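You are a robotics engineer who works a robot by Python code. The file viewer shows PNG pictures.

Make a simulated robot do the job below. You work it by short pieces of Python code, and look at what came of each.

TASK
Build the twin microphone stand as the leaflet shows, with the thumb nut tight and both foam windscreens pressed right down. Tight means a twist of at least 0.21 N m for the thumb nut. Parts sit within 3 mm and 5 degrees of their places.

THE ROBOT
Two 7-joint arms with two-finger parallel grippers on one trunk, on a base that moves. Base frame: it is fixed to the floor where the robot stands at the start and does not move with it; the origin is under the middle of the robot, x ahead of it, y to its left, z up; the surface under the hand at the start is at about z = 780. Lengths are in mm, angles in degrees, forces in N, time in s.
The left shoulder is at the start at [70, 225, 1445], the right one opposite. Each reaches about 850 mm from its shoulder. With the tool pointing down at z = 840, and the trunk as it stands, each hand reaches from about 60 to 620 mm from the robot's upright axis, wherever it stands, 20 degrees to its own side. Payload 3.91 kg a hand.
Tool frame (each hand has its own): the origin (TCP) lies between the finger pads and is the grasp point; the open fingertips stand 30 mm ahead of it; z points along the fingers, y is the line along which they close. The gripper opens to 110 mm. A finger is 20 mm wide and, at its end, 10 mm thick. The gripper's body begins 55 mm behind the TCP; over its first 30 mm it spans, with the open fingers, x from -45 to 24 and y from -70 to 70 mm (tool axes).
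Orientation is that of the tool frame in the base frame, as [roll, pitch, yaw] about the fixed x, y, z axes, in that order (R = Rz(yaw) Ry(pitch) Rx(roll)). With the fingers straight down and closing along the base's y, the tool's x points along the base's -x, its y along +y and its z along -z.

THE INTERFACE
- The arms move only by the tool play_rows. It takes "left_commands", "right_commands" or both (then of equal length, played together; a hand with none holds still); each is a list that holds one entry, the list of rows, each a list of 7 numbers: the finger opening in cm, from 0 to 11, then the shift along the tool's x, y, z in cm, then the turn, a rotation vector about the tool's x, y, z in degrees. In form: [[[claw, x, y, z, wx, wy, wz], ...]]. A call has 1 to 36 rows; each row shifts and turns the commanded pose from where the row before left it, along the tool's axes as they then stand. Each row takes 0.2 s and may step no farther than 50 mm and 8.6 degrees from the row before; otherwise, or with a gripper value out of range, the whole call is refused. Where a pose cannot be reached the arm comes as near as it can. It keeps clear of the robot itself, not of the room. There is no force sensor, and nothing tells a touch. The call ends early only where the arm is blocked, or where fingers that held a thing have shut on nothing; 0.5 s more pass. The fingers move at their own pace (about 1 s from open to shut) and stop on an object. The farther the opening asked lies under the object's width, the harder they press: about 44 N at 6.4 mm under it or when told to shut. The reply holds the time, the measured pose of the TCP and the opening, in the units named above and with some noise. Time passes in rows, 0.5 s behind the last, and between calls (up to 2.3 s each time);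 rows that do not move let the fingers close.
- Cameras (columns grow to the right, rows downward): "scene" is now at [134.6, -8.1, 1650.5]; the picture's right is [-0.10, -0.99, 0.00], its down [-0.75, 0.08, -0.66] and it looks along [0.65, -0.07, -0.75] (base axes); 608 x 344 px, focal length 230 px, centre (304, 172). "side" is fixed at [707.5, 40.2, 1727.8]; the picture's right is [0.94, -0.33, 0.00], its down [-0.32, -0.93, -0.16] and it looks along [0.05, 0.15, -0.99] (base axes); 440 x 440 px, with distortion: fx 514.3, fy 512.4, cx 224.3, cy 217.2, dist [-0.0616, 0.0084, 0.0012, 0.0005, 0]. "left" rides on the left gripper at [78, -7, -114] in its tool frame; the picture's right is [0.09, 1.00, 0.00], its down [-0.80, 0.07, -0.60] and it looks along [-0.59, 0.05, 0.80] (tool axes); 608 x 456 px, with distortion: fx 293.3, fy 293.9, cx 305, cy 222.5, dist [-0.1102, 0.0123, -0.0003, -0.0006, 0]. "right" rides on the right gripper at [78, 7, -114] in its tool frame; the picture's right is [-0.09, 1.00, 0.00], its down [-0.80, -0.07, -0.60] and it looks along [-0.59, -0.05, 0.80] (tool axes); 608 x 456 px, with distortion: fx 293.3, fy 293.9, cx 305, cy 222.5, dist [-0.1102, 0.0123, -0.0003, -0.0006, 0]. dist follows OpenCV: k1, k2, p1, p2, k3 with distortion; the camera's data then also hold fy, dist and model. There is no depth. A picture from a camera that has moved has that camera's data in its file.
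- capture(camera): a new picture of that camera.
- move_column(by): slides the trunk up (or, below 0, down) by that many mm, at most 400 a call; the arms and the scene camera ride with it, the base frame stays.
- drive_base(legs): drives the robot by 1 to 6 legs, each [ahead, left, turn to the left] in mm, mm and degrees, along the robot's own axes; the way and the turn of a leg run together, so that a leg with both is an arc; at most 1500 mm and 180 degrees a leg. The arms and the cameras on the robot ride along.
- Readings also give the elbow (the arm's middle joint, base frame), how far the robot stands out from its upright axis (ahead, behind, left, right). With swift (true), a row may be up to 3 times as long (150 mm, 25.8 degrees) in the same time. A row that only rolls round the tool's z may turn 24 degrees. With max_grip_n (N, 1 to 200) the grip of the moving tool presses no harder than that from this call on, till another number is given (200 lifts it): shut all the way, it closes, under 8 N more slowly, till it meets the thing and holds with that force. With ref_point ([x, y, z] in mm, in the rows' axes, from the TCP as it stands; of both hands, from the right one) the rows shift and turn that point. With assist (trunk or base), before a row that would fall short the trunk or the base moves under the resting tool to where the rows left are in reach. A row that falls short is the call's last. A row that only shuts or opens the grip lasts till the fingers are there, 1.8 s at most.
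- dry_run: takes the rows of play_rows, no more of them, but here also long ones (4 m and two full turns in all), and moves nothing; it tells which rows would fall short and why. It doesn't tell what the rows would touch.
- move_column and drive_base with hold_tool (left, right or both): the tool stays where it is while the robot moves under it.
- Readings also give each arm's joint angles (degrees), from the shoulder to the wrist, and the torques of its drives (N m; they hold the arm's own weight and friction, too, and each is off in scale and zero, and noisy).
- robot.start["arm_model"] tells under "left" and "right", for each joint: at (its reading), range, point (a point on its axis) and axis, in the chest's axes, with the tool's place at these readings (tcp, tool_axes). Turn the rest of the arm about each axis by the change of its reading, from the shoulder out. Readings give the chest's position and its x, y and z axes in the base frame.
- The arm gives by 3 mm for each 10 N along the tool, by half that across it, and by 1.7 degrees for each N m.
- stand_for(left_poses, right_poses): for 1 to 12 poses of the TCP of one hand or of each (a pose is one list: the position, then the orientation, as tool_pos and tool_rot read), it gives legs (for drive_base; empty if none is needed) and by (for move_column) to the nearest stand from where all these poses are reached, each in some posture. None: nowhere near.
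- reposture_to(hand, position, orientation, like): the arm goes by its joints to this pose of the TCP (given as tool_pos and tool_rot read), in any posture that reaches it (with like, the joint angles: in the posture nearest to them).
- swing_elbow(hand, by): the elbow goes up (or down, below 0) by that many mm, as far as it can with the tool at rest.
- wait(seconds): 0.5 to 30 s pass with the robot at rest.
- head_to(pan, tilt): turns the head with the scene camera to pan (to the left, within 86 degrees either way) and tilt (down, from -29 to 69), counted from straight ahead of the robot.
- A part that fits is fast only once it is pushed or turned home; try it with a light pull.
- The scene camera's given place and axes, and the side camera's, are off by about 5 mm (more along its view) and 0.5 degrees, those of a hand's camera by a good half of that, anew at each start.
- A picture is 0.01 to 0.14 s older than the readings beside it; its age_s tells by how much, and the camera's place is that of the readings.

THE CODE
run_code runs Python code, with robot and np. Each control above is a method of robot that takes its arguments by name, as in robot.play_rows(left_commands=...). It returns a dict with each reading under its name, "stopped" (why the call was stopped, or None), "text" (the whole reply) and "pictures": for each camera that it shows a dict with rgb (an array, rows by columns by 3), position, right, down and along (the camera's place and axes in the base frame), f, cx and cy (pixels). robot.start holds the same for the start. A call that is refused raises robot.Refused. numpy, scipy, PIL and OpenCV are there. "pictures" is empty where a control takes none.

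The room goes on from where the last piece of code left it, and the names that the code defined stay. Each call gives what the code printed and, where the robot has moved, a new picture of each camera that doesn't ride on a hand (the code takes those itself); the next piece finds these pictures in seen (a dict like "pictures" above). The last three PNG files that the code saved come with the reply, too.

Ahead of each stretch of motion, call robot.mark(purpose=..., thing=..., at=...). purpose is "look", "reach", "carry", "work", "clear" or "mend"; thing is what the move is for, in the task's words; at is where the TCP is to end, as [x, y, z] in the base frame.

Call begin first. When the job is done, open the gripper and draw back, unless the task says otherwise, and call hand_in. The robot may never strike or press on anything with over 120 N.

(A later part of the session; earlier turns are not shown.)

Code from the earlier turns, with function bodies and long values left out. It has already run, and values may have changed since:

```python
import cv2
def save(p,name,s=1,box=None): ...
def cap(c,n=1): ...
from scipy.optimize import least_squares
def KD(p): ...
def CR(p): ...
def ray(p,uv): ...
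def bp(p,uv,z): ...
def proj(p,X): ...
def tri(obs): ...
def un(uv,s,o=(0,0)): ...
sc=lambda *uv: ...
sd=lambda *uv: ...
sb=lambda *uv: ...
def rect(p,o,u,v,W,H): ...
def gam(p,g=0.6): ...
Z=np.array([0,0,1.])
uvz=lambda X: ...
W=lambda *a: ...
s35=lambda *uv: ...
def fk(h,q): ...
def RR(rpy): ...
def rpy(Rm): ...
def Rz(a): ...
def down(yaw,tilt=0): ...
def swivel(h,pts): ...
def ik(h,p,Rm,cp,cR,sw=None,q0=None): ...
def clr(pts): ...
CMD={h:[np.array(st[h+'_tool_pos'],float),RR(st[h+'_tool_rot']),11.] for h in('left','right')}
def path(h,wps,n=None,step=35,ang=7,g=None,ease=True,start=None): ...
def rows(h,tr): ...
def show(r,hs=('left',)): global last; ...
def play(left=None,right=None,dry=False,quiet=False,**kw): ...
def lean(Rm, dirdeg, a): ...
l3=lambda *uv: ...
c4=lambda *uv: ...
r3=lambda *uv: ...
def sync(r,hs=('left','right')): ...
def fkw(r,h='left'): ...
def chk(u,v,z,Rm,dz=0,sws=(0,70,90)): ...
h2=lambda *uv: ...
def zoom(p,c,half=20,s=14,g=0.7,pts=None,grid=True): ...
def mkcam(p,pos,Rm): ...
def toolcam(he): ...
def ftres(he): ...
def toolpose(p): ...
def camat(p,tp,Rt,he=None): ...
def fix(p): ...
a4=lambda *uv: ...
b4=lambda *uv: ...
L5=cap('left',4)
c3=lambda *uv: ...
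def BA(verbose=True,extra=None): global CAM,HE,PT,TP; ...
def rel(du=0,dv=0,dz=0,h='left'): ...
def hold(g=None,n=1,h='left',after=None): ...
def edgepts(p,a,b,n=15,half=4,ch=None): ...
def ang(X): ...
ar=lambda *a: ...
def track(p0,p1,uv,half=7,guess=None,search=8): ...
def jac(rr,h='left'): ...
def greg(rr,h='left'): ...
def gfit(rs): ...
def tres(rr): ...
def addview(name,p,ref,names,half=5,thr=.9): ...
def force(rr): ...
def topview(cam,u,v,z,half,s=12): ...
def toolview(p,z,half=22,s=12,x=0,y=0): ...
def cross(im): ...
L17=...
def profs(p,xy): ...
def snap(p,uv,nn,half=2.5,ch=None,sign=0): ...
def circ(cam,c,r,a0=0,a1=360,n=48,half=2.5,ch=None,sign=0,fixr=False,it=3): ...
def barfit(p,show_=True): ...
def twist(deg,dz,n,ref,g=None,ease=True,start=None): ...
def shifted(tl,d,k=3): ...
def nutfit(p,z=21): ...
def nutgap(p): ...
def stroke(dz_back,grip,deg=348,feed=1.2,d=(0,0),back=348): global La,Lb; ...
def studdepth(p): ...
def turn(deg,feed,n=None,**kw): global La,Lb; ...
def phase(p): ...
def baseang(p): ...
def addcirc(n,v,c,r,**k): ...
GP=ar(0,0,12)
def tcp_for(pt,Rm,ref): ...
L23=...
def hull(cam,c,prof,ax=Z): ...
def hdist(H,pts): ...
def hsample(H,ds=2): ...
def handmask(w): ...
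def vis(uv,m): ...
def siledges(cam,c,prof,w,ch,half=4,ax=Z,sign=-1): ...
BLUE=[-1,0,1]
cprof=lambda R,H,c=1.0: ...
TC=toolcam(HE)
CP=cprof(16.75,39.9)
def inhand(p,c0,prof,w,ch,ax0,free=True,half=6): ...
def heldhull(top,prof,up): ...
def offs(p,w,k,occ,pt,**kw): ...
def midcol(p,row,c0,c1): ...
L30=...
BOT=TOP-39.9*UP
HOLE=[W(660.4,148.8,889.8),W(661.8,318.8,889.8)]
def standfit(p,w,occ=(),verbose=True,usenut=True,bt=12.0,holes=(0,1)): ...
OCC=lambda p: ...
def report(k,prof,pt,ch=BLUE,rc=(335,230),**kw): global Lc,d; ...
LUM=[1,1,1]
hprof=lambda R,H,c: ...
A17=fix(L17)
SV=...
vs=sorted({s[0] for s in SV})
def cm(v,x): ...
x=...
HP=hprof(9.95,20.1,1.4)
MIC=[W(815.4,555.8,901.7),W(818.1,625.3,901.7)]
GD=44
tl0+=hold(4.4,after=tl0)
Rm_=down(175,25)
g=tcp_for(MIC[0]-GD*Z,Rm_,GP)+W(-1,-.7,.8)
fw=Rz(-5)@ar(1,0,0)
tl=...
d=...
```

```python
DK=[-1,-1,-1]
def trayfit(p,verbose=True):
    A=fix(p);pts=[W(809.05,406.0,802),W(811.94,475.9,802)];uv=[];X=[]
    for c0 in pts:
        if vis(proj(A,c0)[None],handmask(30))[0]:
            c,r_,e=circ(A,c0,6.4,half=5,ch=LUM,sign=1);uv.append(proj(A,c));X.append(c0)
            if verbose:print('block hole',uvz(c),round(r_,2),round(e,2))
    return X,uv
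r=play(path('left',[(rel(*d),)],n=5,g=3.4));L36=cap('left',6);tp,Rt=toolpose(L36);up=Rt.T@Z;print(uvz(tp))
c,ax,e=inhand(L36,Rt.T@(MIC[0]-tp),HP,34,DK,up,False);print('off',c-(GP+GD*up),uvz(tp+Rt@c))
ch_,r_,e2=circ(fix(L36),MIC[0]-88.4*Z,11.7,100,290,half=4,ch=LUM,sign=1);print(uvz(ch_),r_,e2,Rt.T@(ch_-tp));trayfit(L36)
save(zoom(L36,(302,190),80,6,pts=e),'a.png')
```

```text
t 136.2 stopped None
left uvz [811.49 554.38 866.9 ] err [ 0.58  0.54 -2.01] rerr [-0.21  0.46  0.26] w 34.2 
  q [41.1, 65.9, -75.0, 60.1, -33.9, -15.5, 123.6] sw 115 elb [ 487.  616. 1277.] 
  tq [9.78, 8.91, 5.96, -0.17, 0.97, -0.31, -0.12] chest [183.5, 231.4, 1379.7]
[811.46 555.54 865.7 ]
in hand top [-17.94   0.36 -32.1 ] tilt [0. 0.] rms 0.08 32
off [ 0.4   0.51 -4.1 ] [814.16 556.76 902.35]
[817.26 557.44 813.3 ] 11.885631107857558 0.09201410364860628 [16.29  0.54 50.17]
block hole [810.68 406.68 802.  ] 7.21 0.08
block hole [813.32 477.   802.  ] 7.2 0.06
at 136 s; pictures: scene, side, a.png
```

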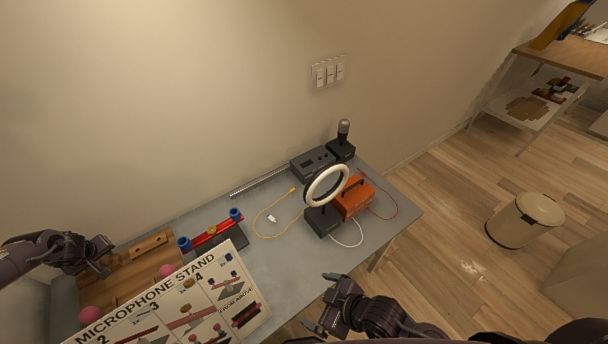

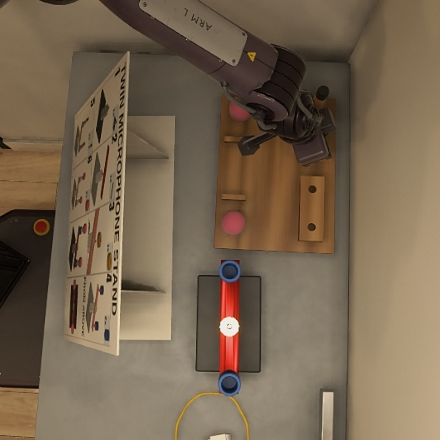

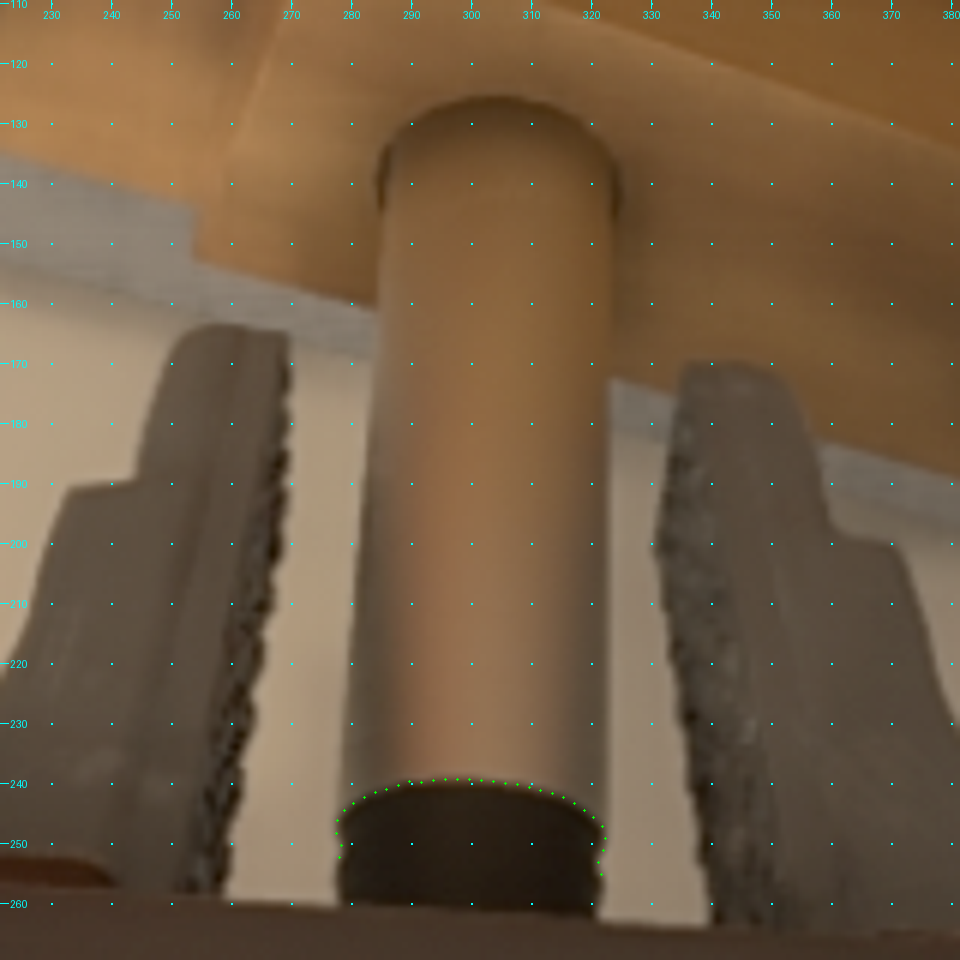

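```python
TOP=Rt.T@(W(816.3,557.05,902.5)-tp);UP=up.copy();print(TOP)
r=play(hold(0));L37=cap('left',6);w=r['left_gripper_width'];print(force(r))
c2,ax,e=inhand(L37,c,HP,w,DK,up,False)
ch2,r_,e2=circ(mkcam(L37,TC['position'],CR(TC)),ar(0,0,0),1) if False else (None,None,None)
assert 17<w<23
TOP[1]=0.15;UP[1]=0;UP/=np.linalg.norm(UP)
ML=115;BOT=TOP-ML*UP
Rp=down(110,25);g=tcp_for(HOLE[0]+40.3*Z,Rp,BOT)+W(-1.3,-.3,0.7)
tl=path('left',[(rel(0,0,45),),(W(800,490,975),down(165,25)),(W(745,270,1035),down(125,25)),(g+40*Z,Rp),(g+20*Z,)],step=33,ang=7)
print(len(tl),uvz(g))
if 'every' in play(tl,dry=True):
    robot.mark(purpose='carry',thing='first microphone',at=(g-35*Z).tolist())
    r=play(tl);L38=cap('left',6);print(uvz(toolpose(L38)[0]));save(L38,'a.png',2);inhand(L38,c,HP,w,DK,up,False)
    save(zoom(L38,(305,120),60,8),'b.png')
```

```text
[-19.94   0.09 -31.35]
t 137.5 stopped None
left uvz [811.77 552.99 866.5 ] err [ 0.86 -0.84 -2.41] rerr [0.04 0.22 0.34] w 20.1 
  q [41.0, 66.0, -75.0, 60.3, -33.9, -15.9, 123.7] sw 116 elb [ 485.  615. 1279.] 
  tq [10.03, 9.17, 6.43, -0.21, 0.87, -0.35, -0.12] chest [183.7, 231.4, 1379.7]
[-0.15  0.5   0.81]
in hand top [-18.19   0.22 -32.19] tilt [ 0. -0.] rms 0.15 23
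19 [ 655.43  152.71 1008.96]
every row is in reach
t 142.5 stopped None
left uvz [ 657.76  152.09 1027.4 ] err [ 2.33 -0.62 -1.56] rerr [0.23 0.19 0.4 ] w 20.1 
  q [61.0, 48.7, -72.2, 98.3, -62.9, -28.7, 106.7] sw 85 elb [ 539.  522. 1279.] 
  tq [13.24, 2.42, 8.66, 3.23, 1.0, -0.15, -0.14] chest [184.6, 231.3, 1379.7]
[ 658.    151.66 1028.47]
in hand top [-17.38  -0.03 -33.11] tilt [0. 0.] rms 0.11 22
at 143 s; pictures: scene, side, a.png, b.png
```

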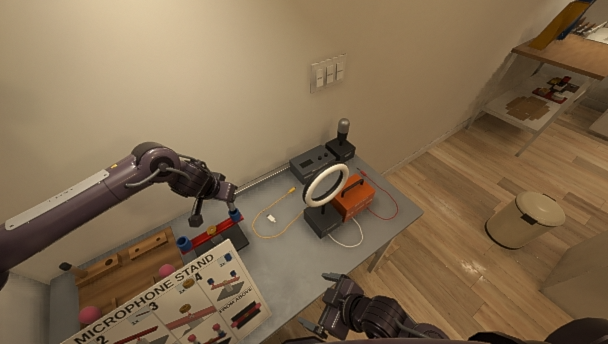

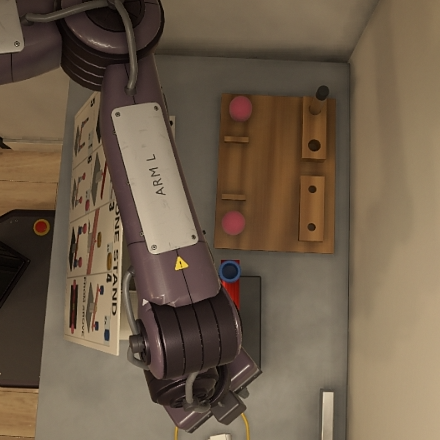

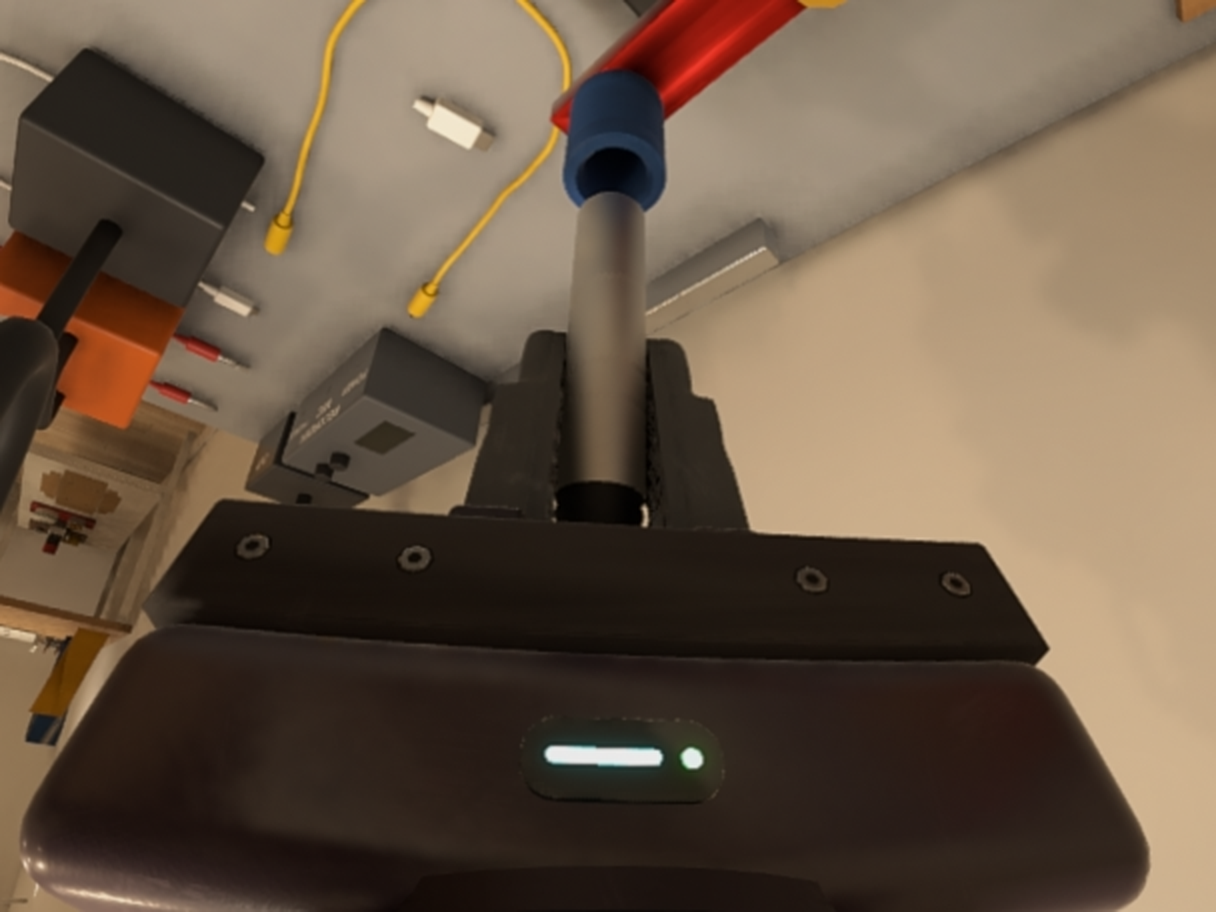

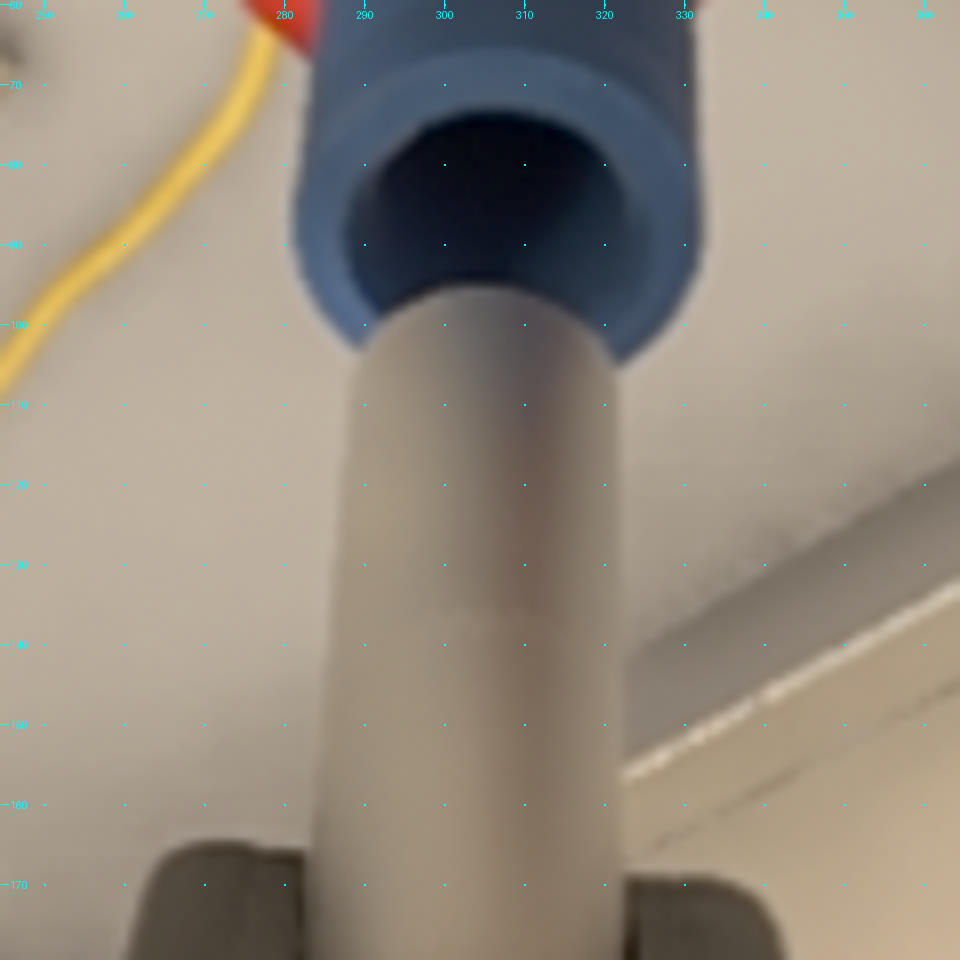

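```python
def mask_of(Hs,k=5):
    m=np.zeros((456,608),np.uint8)
    for H in Hs: cv2.fillConvexPoly(m,H.round().astype(np.int32),1)
    return cv2.dilate(m,np.ones((k,k),np.uint8))>0
def clipfit(p,k,w,occ,prior=1.0):
    A=fix(p);c0=HOLE[k]+40.3*Z;c=c0.copy();m=handmask(w)|mask_of(occ)
    for it in range(3):
        uv,nn=hsample(hull(A,c,CP),1.5);ok=vis(uv,m);e,g=snap(A,uv[ok],nn[ok],5 if it==0 else 2,BLUE,-1);e=e[g>.3*np.median(g)]
        s=least_squares(lambda x:np.r_[(hdist(hull(A,x[:3],CP),e)+x[3])/.4,(x[:3]-c0)/prior,x[3]/.08],np.r_[c,0],loss='cauchy');c=s.x[:3]
    print('clip top',uvz(c),'bias',round(s.x[3],2),'med',round(np.median(np.abs(s.fun))*.4,2),len(e));return c,e
mprof=lambda R,L:[(R,-L+30),(R,-L+1)]
def micend(p,w,R=11.,L=115.):
    tc=mkcam(p,TC['position'],CR(TC));x=ar(R,L,0)
    for it in range(3):
        H=hull(tc,TOP+[0,x[2],0],mprof(x[0],x[1]),UP);uv,nn=hsample(H,1.);ok=uv[:,1]<proj(tc,TOP-(x[1]-28)*UP)[1]
        e,g=snap(tc,uv[ok],nn[ok],4 if it==0 else 2)
        s=least_squares(lambda x:hdist(hull(tc,TOP+[0,x[2],0],mprof(x[0],x[1]),UP),e)/.3,x,loss='cauchy');x=s.x
    print('mic R,L,y',x,round(np.median(np.abs(s.fun))*.3,2));return x,e
mx,e1=micend(L38,w);MPF=[(10,0),(11.2,-80),(11.2,-116)]
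c,e2=clipfit(L38,0,w,[heldhull(TOP,MPF,UP)]);clipfit(L38,0,w,[heldhull(TOP,MPF,UP)],10)
tp,Rt=toolpose(L38);BOT=TOP+[0,mx[2],0]-mx[1]*UP;print('end-clip',uvz(tp+Rt@BOT-c),np.degrees(uvz(Rt@UP)[:2]))
save(zoom(L38,(305,90),60,8,pts=np.vstack([e1,e2])),'b.png')
```

```text
mic R,L,y [ 10.46 116.4   -0.22] 0.09
clip top [660.78 148.62 932.45] bias 0.01 med 0.13 111
clip top [660.76 148.63 932.48] bias 0.01 med 0.12 111
end-clip [ 0.55 -1.08 16.44] [-0.09  0.15]
at 143 s; pictures: b.png
```

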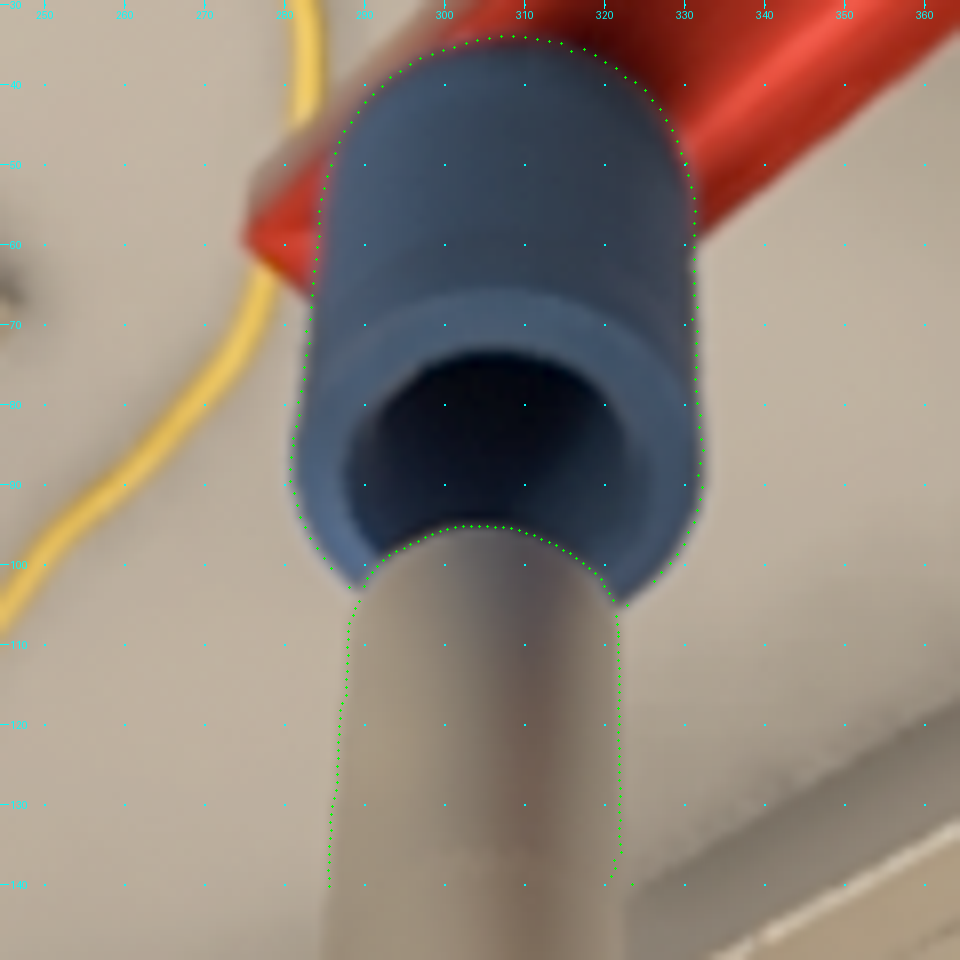

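```python
def micrep(k):
    global Lc
    Lc=cap('left',5);w=last['left_gripper_width'];tp,Rt=toolpose(Lc);print('force',force(last),'tcp',uvz(tp))
    c,e2=clipfit(Lc,k,w,[heldhull(TOP,MPF,UP)]);d=uvz(tp+Rt@BOT-c);print('end-clip',d,np.degrees(uvz(Rt@UP)[:2]))
    R7=cap('right',3);save(np.hstack([zoom(Lc,(305,110),58,6,pts=e2),zoom(R7,(280,230),29,12,g=1)]),'b.png');return d
r=play(path('left',[(rel(.1,.3,-14),)],n=3));d=micrep(0)
```

```text
t 143.5 stopped None
left uvz [ 656.93  152.64 1013.8 ] err [ 1.39 -0.37 -1.16] rerr [0.23 0.19 0.4 ] w 20.1 
  q [59.6, 48.7, -72.8, 97.6, -60.6, -29.2, 105.2] sw 86 elb [ 537.  525. 1276.] 
  tq [12.98, 2.1, 8.69, 3.05, 1.0, -0.2, -0.14] chest [184.6, 231.4, 1379.7]
force [ 0.44 -0.13 -0.15] tcp [ 657.91  150.58 1014.39]
clip top [661.41 145.84 931.09] bias -0.01 med 0.17 114
end-clip [-0.25  0.7   3.71] [-0.04  0.08]
at 144 s; pictures: scene, side, b.png
```

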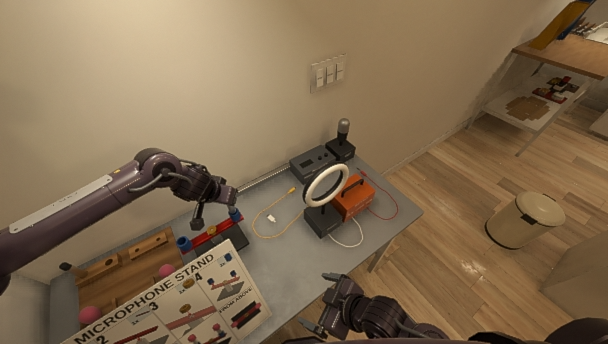

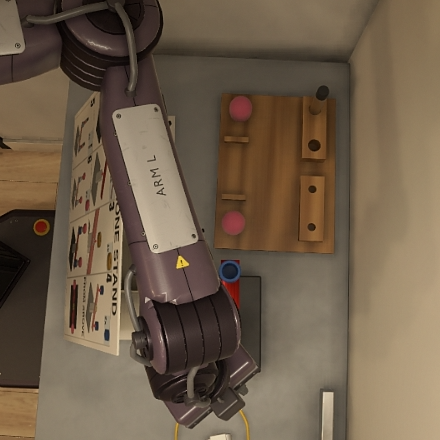

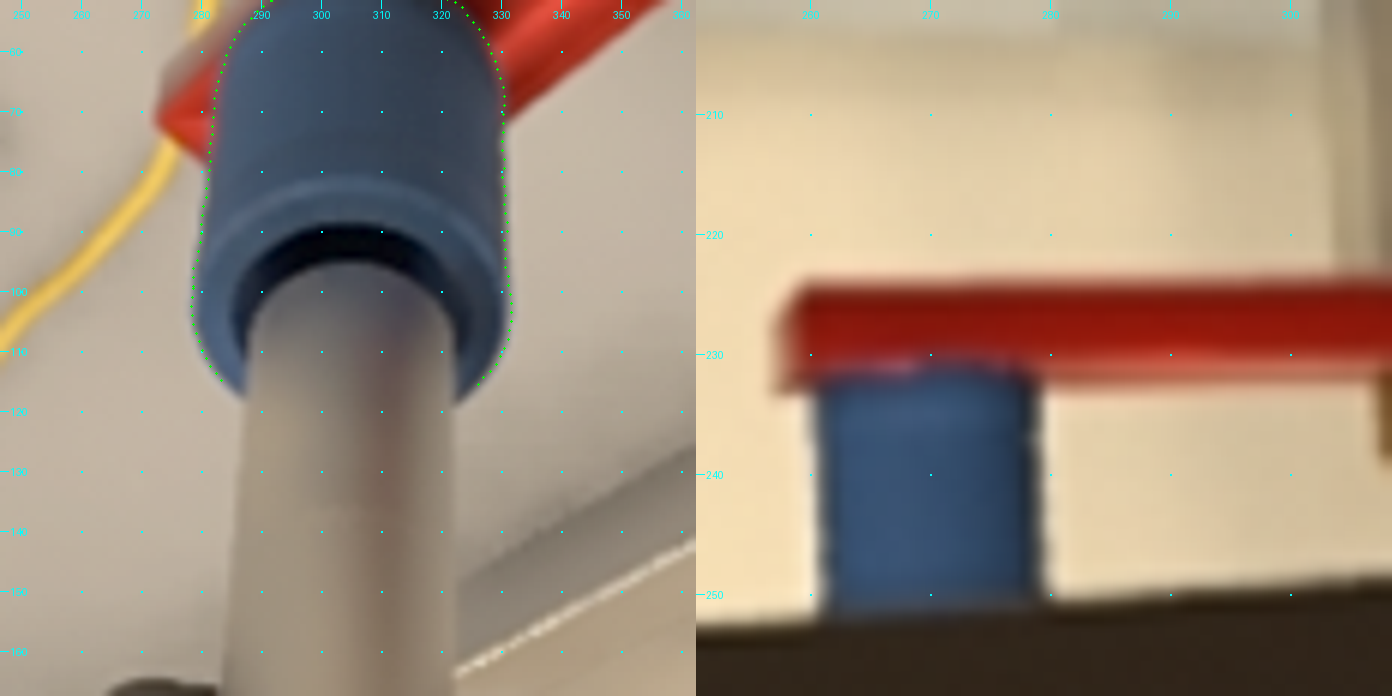

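```python
r=play(path('left',[(rel(.35,-.7,-3),),(rel(.35,-.7,-19),)],n=5,step=4));d=micrep(0)
```

```text
t 144.8 stopped None
left uvz [658.37 151.56 995.8 ] err [ 2.49 -0.75 -0.16] rerr [0.23 0.19 0.4 ] w 20.1 
  q [57.9, 48.0, -73.7, 95.7, -57.4, -29.6, 102.6] sw 86 elb [ 537.  524. 1269.] 
  tq [12.91, 2.82, 8.62, 3.45, 1.13, -0.08, -0.19] chest [184.5, 231.2, 1379.7]
force [ 0.33 -0.36 -0.01] tcp [658.01 152.18 996.31]
clip top [660.34 148.68 932.16] bias 0.0 med 0.16 123
end-clip [  0.98  -0.61 -15.43] [-0.07  0.13]
at 145 s; pictures: scene, side, b.png
```

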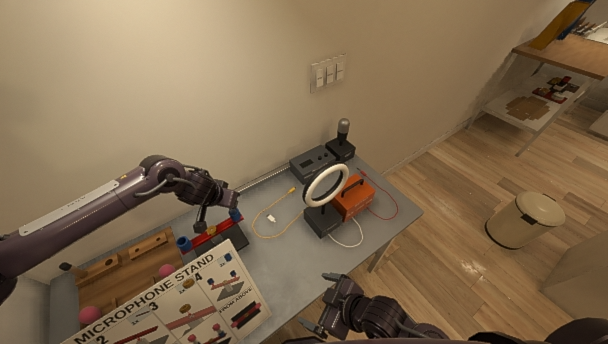

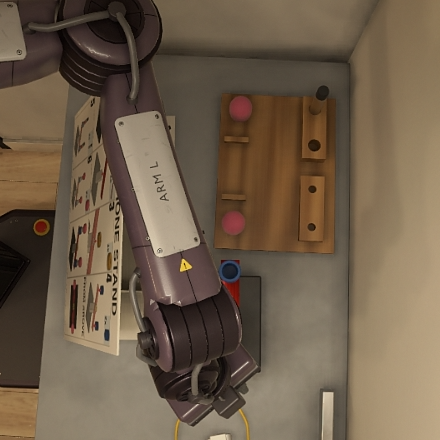

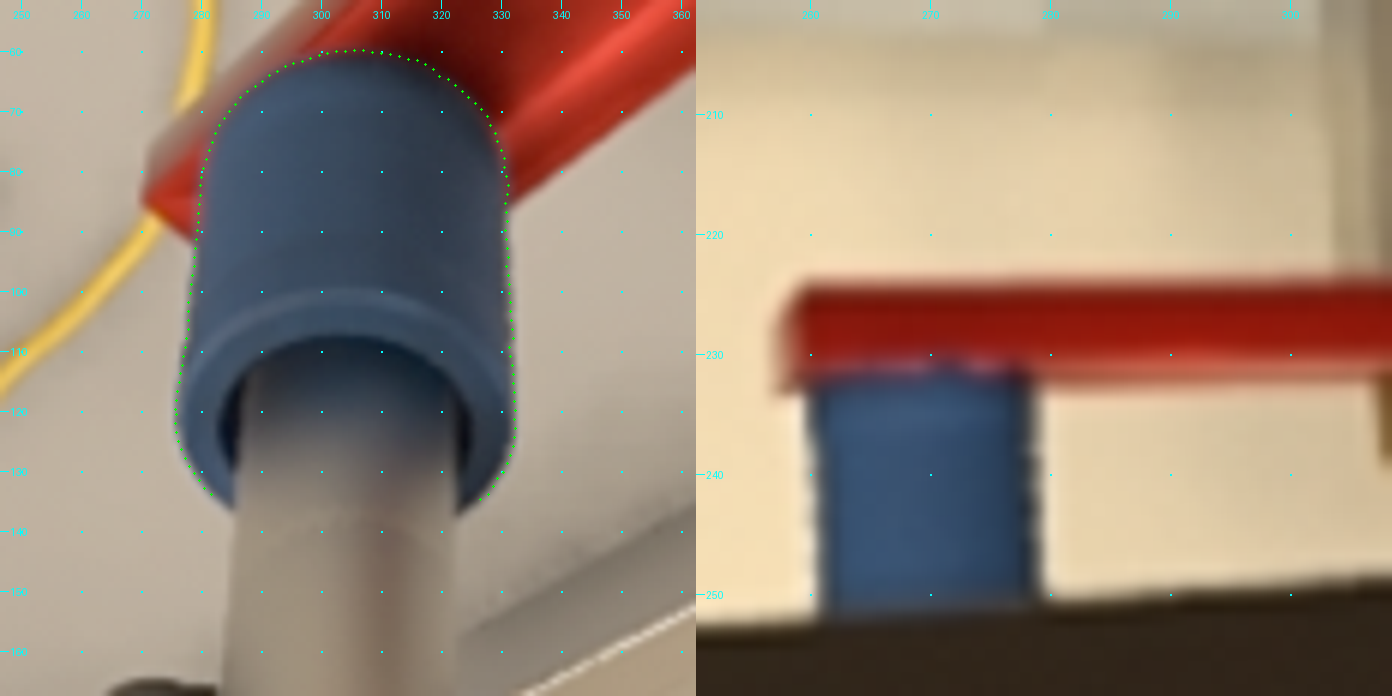

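```python
robot.mark(purpose='work',thing='first microphone',at=rel(0,0,-19).tolist())
r=play(path('left',[(rel(-.3,.2,-20),)],n=5));d=micrep(0)
```

```text
t 146.1 stopped None
left uvz [657.7  151.64 975.4 ] err [ 2.12 -0.87 -0.56] rerr [0.08 0.06 0.5 ] w 20.1 
  q [56.8, 47.4, -76.0, 93.6, -53.2, -29.6, 100.4] sw 87 elb [ 534.  522. 1267.] 
  tq [13.12, 2.41, 8.12, 3.17, 1.18, -0.02, -0.2] chest [182.5, 230.0, 1380.2]
force [ 0.79 -1.13 -1.24] tcp [658.01 152.84 973.7 ]
clip top [660.86 149.31 929.55] bias 0.02 med 0.15 131
end-clip [  0.49  -0.44 -35.43] [-0.1   0.03]
at 146 s; pictures: scene, side, b.png
```

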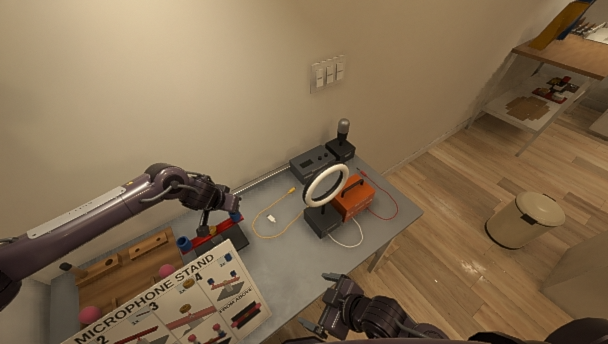

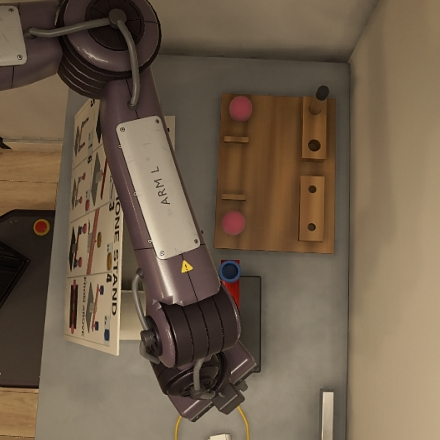

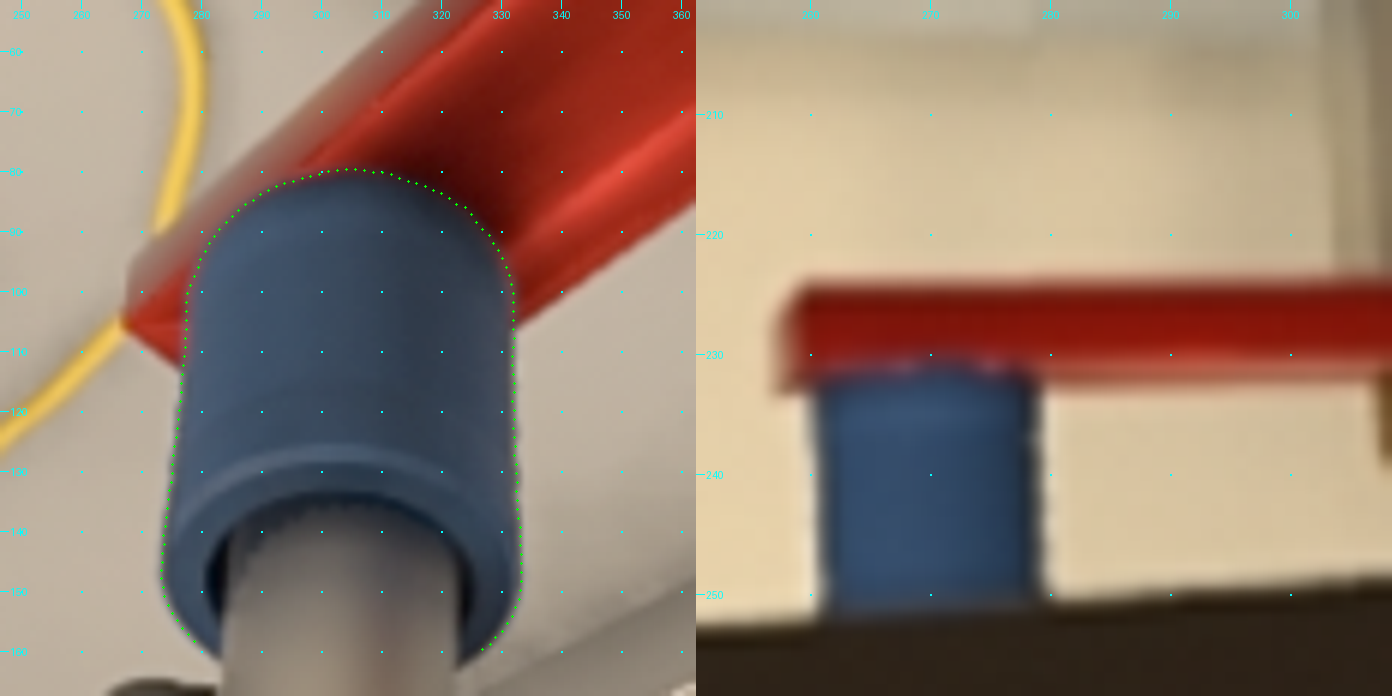

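```python
r=play(path('left',[(rel(0,.1,-7.5),)],n=3));d=micrep(0)
```

```text
t 146.9 stopped None
left uvz [657.54 151.8  975.2 ] err [ 1.96 -0.81  6.74] rerr [-0.   0.   0.6] w 20.1 
  q [56.7, 47.2, -75.9, 93.0, -52.9, -29.5, 99.9] sw 87 elb [ 535.  517. 1266.] 
  tq [8.11, 1.98, 3.67, 0.25, 0.34, 0.07, -0.18] chest [182.4, 232.3, 1380.1]
force [  3.17  -3.36 -15.68] tcp [658.45 153.61 974.54]
clip top [661.21 149.94 930.64] bias -0.0 med 0.19 132
end-clip [  0.73  -0.65 -35.66] [-0.2   0.29]
at 147 s; pictures: scene, side, b.png
```

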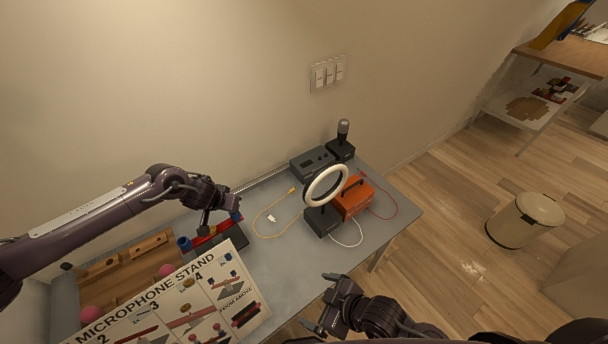

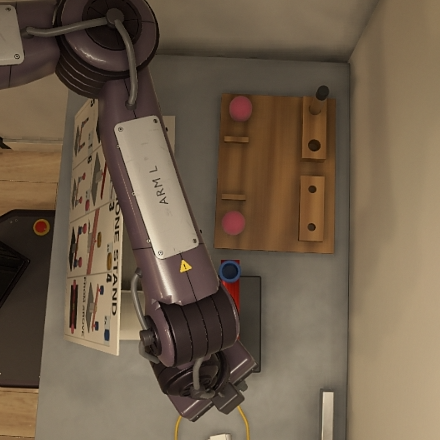

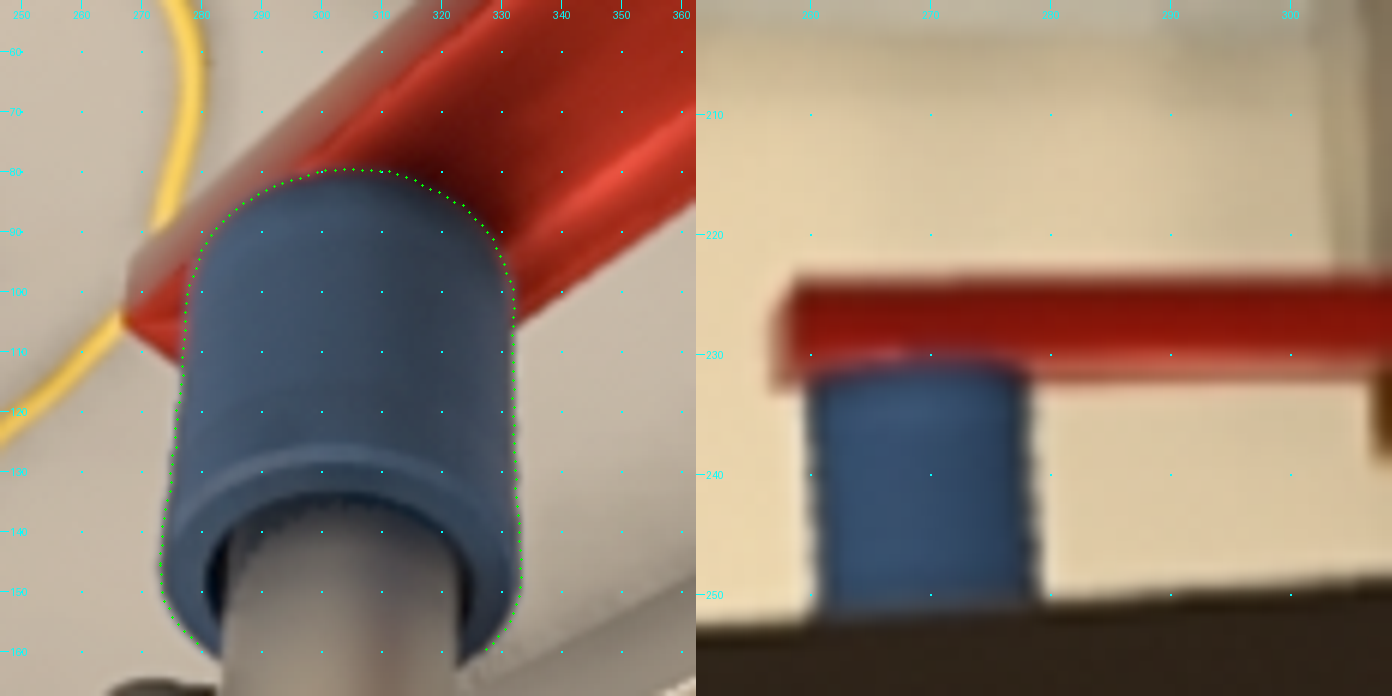

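```python
tl0=path('left',[(rel(0,0,7),)],n=2);tl0+=hold(3.8,after=tl0)
Rm_=down(178,25);g=tcp_for(MIC[1]-45*Z,Rm_,GP)+W(-.3,0,1.2);fw=Rz(-2)@ar(1,0,0);f0=Rz(-70)@ar(1,0,0)
p0=tl0[-1][0]
tl=path('left',[(p0-26*f0+48*Z,),(W(665,260,1025),down(122,25)),(W(740,500,975),down(165,25)),(g-40*fw+48*Z,Rm_),(g-26*fw+20*Z,)],start=tl0[-1],ang=7,step=35)
print(len(tl))
if 'every' in play(tl0+tl,dry=True):
    robot.mark(purpose='clear',thing='first microphone',at=(p0-26*f0+48*Z).tolist())
    r=play(tl0)
    robot.mark(purpose='reach',thing='second microphone',at=g.tolist())
    r=play(tl);L40=cap('left',6);tp,Rt=toolpose(L40);print(uvz(tp));save(L40,'a.png',2)
    up=Rt.T@Z;c,ax,e=inhand(L40,Rt.T@(MIC[1]-tp),HP,38,DK,up,False);d=uvz(Rt@(c-(GP+45*up)));print('move',d,uvz(tp+Rt@c))
```

```text
19
every row is in reach
t 148.2 stopped None
left uvz [659.24 152.4  976.4 ] err [ 3.66 -0.21  0.94] rerr [0.15 0.13 0.2 ] w 38.2 
  q [56.6, 47.4, -75.8, 93.5, -53.0, -29.5, 99.8] sw 86 elb [ 531.  522. 1265.] 
  tq [12.58, 2.7, 7.99, 3.5, 1.05, -0.18, -0.11] chest [183.7, 231.4, 1380.3]
t 152.5 stopped None
left uvz [788.7  614.84 888.6 ] err [ 0.53 -1.12 -0.18] rerr [-0.2   0.04  0.22] w 38.2 
  q [40.8, 75.8, -79.8, 67.2, -31.4, -12.2, 128.6] sw 123 elb [ 470.  649. 1313.] 
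  tq [8.18, 9.79, 6.27, -1.0, 0.87, -0.35, -0.16] chest [184.4, 233.1, 1379.3]
[788.83 614.57 888.67]
in hand top [-34.62   1.34   0.64] tilt [0. 0.] rms 0.2 43
move [ 24.93   9.49 -20.14] [818.58 625.55 902.64]
at 153 s; pictures: scene, side, a.png
```

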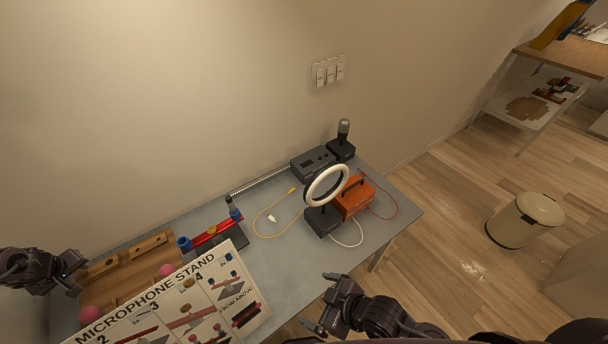

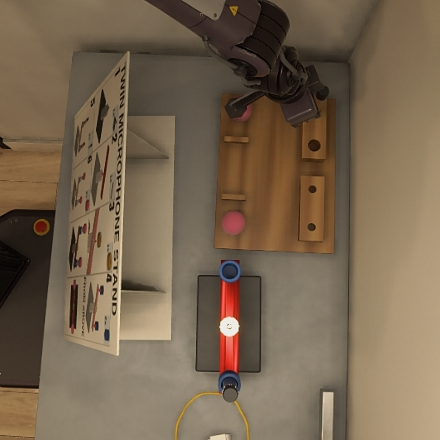

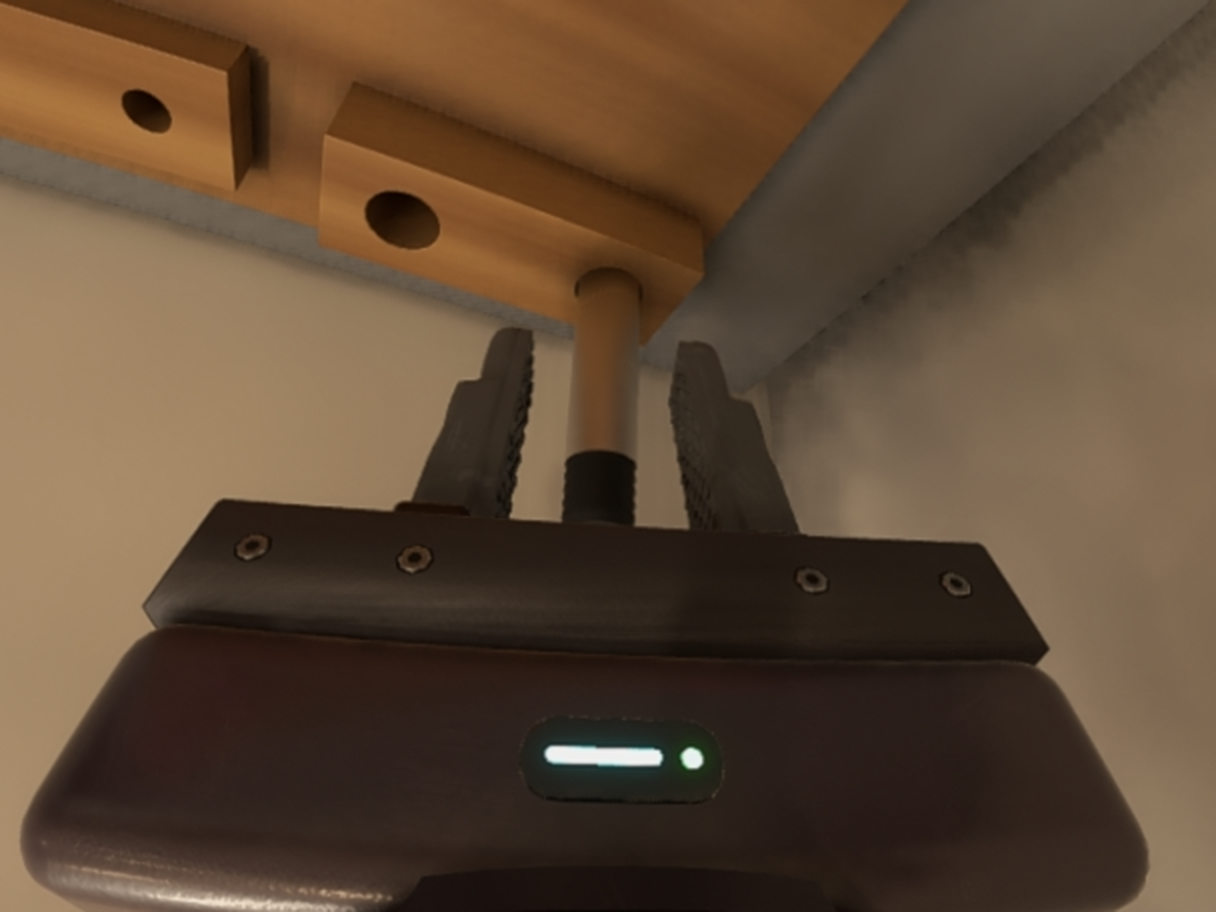

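```python
r=play(path('left',[(rel(d[0]+.5,d[1],d[2]),)],n=5));L41=cap('left',6);tp,Rt=toolpose(L41);up=Rt.T@Z;print(uvz(tp))
c,ax,e=inhand(L41,Rt.T@(MIC[1]-tp),HP,38,DK,up,False);print('off',c-(GP+45*up),uvz(tp+Rt@c))
A=fix(L41)
h1_,r_,e2=circ(A,MIC[1]-88.4*Z,11.7,100,290,half=4,ch=LUM,sign=1);print(uvz(h1_),r_,e2,Rt.T@(h1_-tp))
h0_,r_,e2=circ(A,MIC[0]-88.4*Z,11.7,half=5,ch=LUM,sign=1);print(uvz(h0_),r_,e2,np.linalg.norm(h1_-h0_));trayfit(L41)
save(zoom(L41,(302,190),80,6,pts=e),'a.png')
```

```text
t 154.0 stopped None
left uvz [814.66 625.41 866.7 ] err [ 1.06 -0.03 -1.93] rerr [-0.2   0.04  0.12] w 38.2 
  q [41.4, 68.5, -79.7, 53.6, -30.6, -7.4, 124.2] sw 124 elb [ 483.  626. 1283.] 
  tq [9.43, 9.33, 5.3, -2.12, 0.77, -0.17, -0.2] chest [184.5, 233.1, 1379.3]
[813.92 626.99 866.74]
in hand top [-18.85  -2.08 -30.7 ] tilt [0. 0.] rms 0.17 33
off [ 0.12 -1.94 -1.9 ] [818.47 626.38 902.53]
[821.3  627.08 813.3 ] 11.917596170464503 0.0739089351602768 [16.13 -2.01 51.44]
[818.26 556.21 813.3 ] 11.579651089679956 0.08452283388674679 70.93290040541255
block hole [814.35 475.71 802.  ] 7.26 0.06
at 154 s; pictures: scene, side, a.png
```

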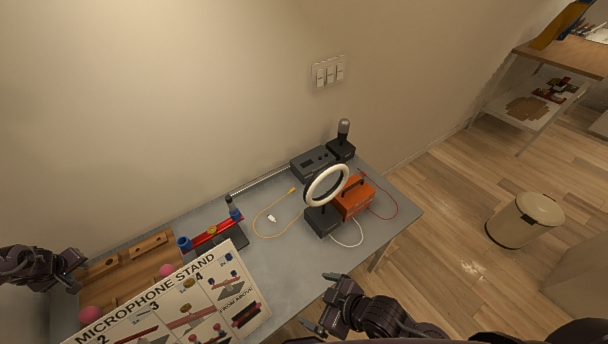

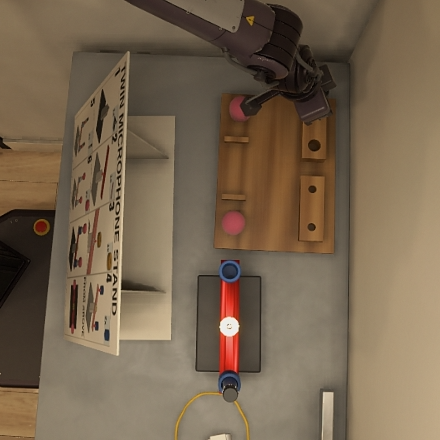

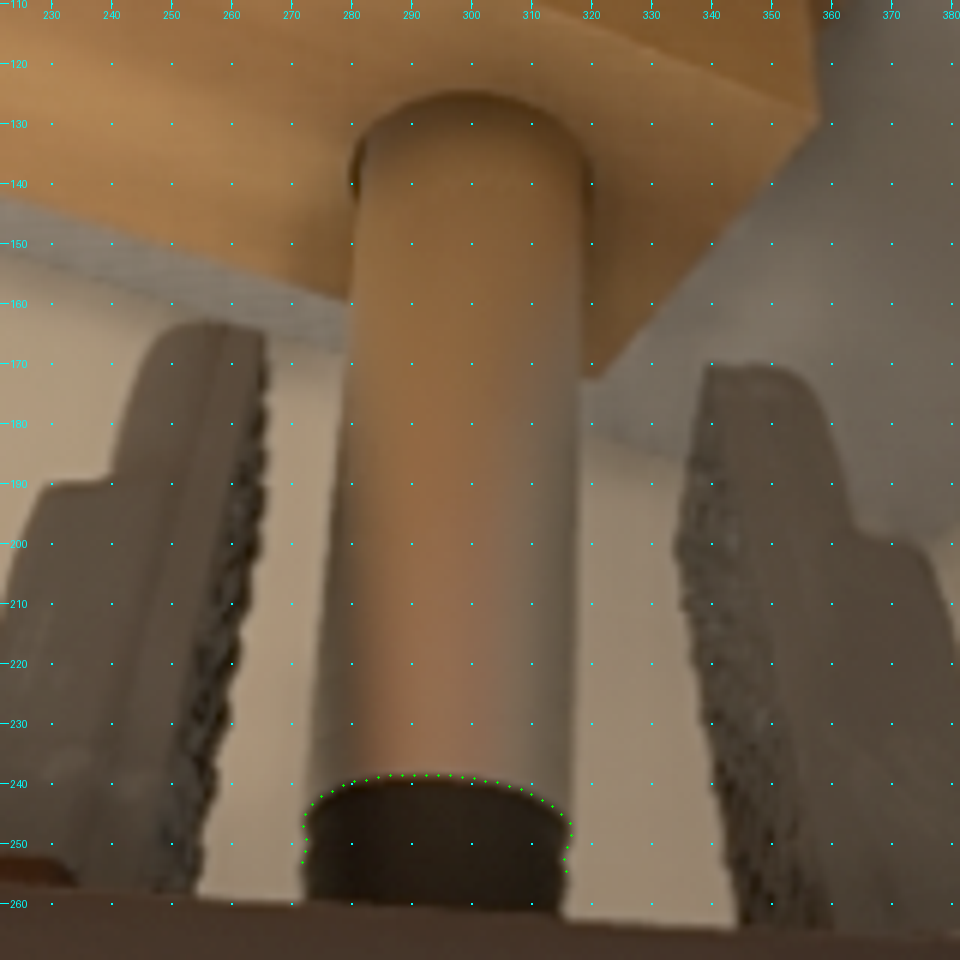

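```python
p,Rm,_=CMD['left'];tl=path('left',[(p+Rm@ar(0,-2.1,0),)],n=1);tl+=hold(0,after=tl)
r=play(tl);L42=cap('left',5);w=r['left_gripper_width'];print(force(r));c2,ax,e=inhand(L42,ar(-18.5,0,-31.5),HP,w,DK,up,False)
assert 17<w<23
TOP=ar(-19.9,.15,-31.0);UP=up.copy();UP[1]=0;UP/=np.linalg.norm(UP);BOT=TOP+[0,-.2,0]-116.4*UP
Rp2=down(125,25);g=tcp_for(HOLE[1]+40.3*Z,Rp2,BOT)+W(-2,.7,1.2)
tl=path('left',[(rel(0,0,45),),(W(800,570,975),down(168,25)),(W(715,400,1040),down(138,25)),(g+38*Z,Rp2),(g+9*Z,)],step=33,ang=7)
print(len(tl),uvz(g))
if 'every' in play(tl,dry=True):
    robot.mark(purpose='carry',thing='second microphone',at=(g-35*Z).tolist())
    r=play(tl);L43=cap('left',6);save(L43,'a.png',2);inhand(L43,c2,HP,w,DK,up,False)
    mx,e1=micend(L43,w);d=micrep(1)
```

```text
t 155.0 stopped None
left uvz [816.39 622.31 867.2 ] err [ 2.17 -1.13 -1.43] rerr [-0.23  0.14  0.12] w 20.0 
  q [41.7, 68.3, -79.6, 53.5, -30.9, -7.6, 124.1] sw 123 elb [ 483.  624. 1286.] 
  tq [8.78, 9.41, 5.08, -1.65, 0.77, -0.27, -0.15] chest [184.5, 232.9, 1379.3]
[ 0.37  0.7  -1.54]
in hand top [-12.85  -0.15 -36.57] tilt [0. 0.] rms 0.07 22
16 [ 655.7   322.49 1011.19]
every row is in reach
t 158.7 stopped None
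left uvz [ 658.08  322.25 1018.3 ] err [ 2.38 -0.23 -1.89] rerr [-0.05  0.4   0.47] w 20.0 
  q [53.0, 78.0, -73.4, 114.9, -50.9, -25.5, 111.1] sw 99 elb [ 474.  655. 1337.] 
  tq [8.95, 4.82, 7.97, 1.9, 1.14, -0.09, -0.2] chest [183.7, 231.3, 1379.0]
in hand top [-13.94  -0.1  -35.21] tilt [ 0. -0.] rms 0.09 21
mic R,L,y [ 10.49 117.58  -0.19] 0.08
force [ 0.83 -0.77 -0.88] tcp [ 658.85  321.95 1018.48]
clip top [660.82 318.09 931.1 ] bias -0.07 med 0.16 113
end-clip [1.69 0.83 7.47] [0.28 0.1 ]
at 159 s; pictures: scene, side, a.png, b.png
```

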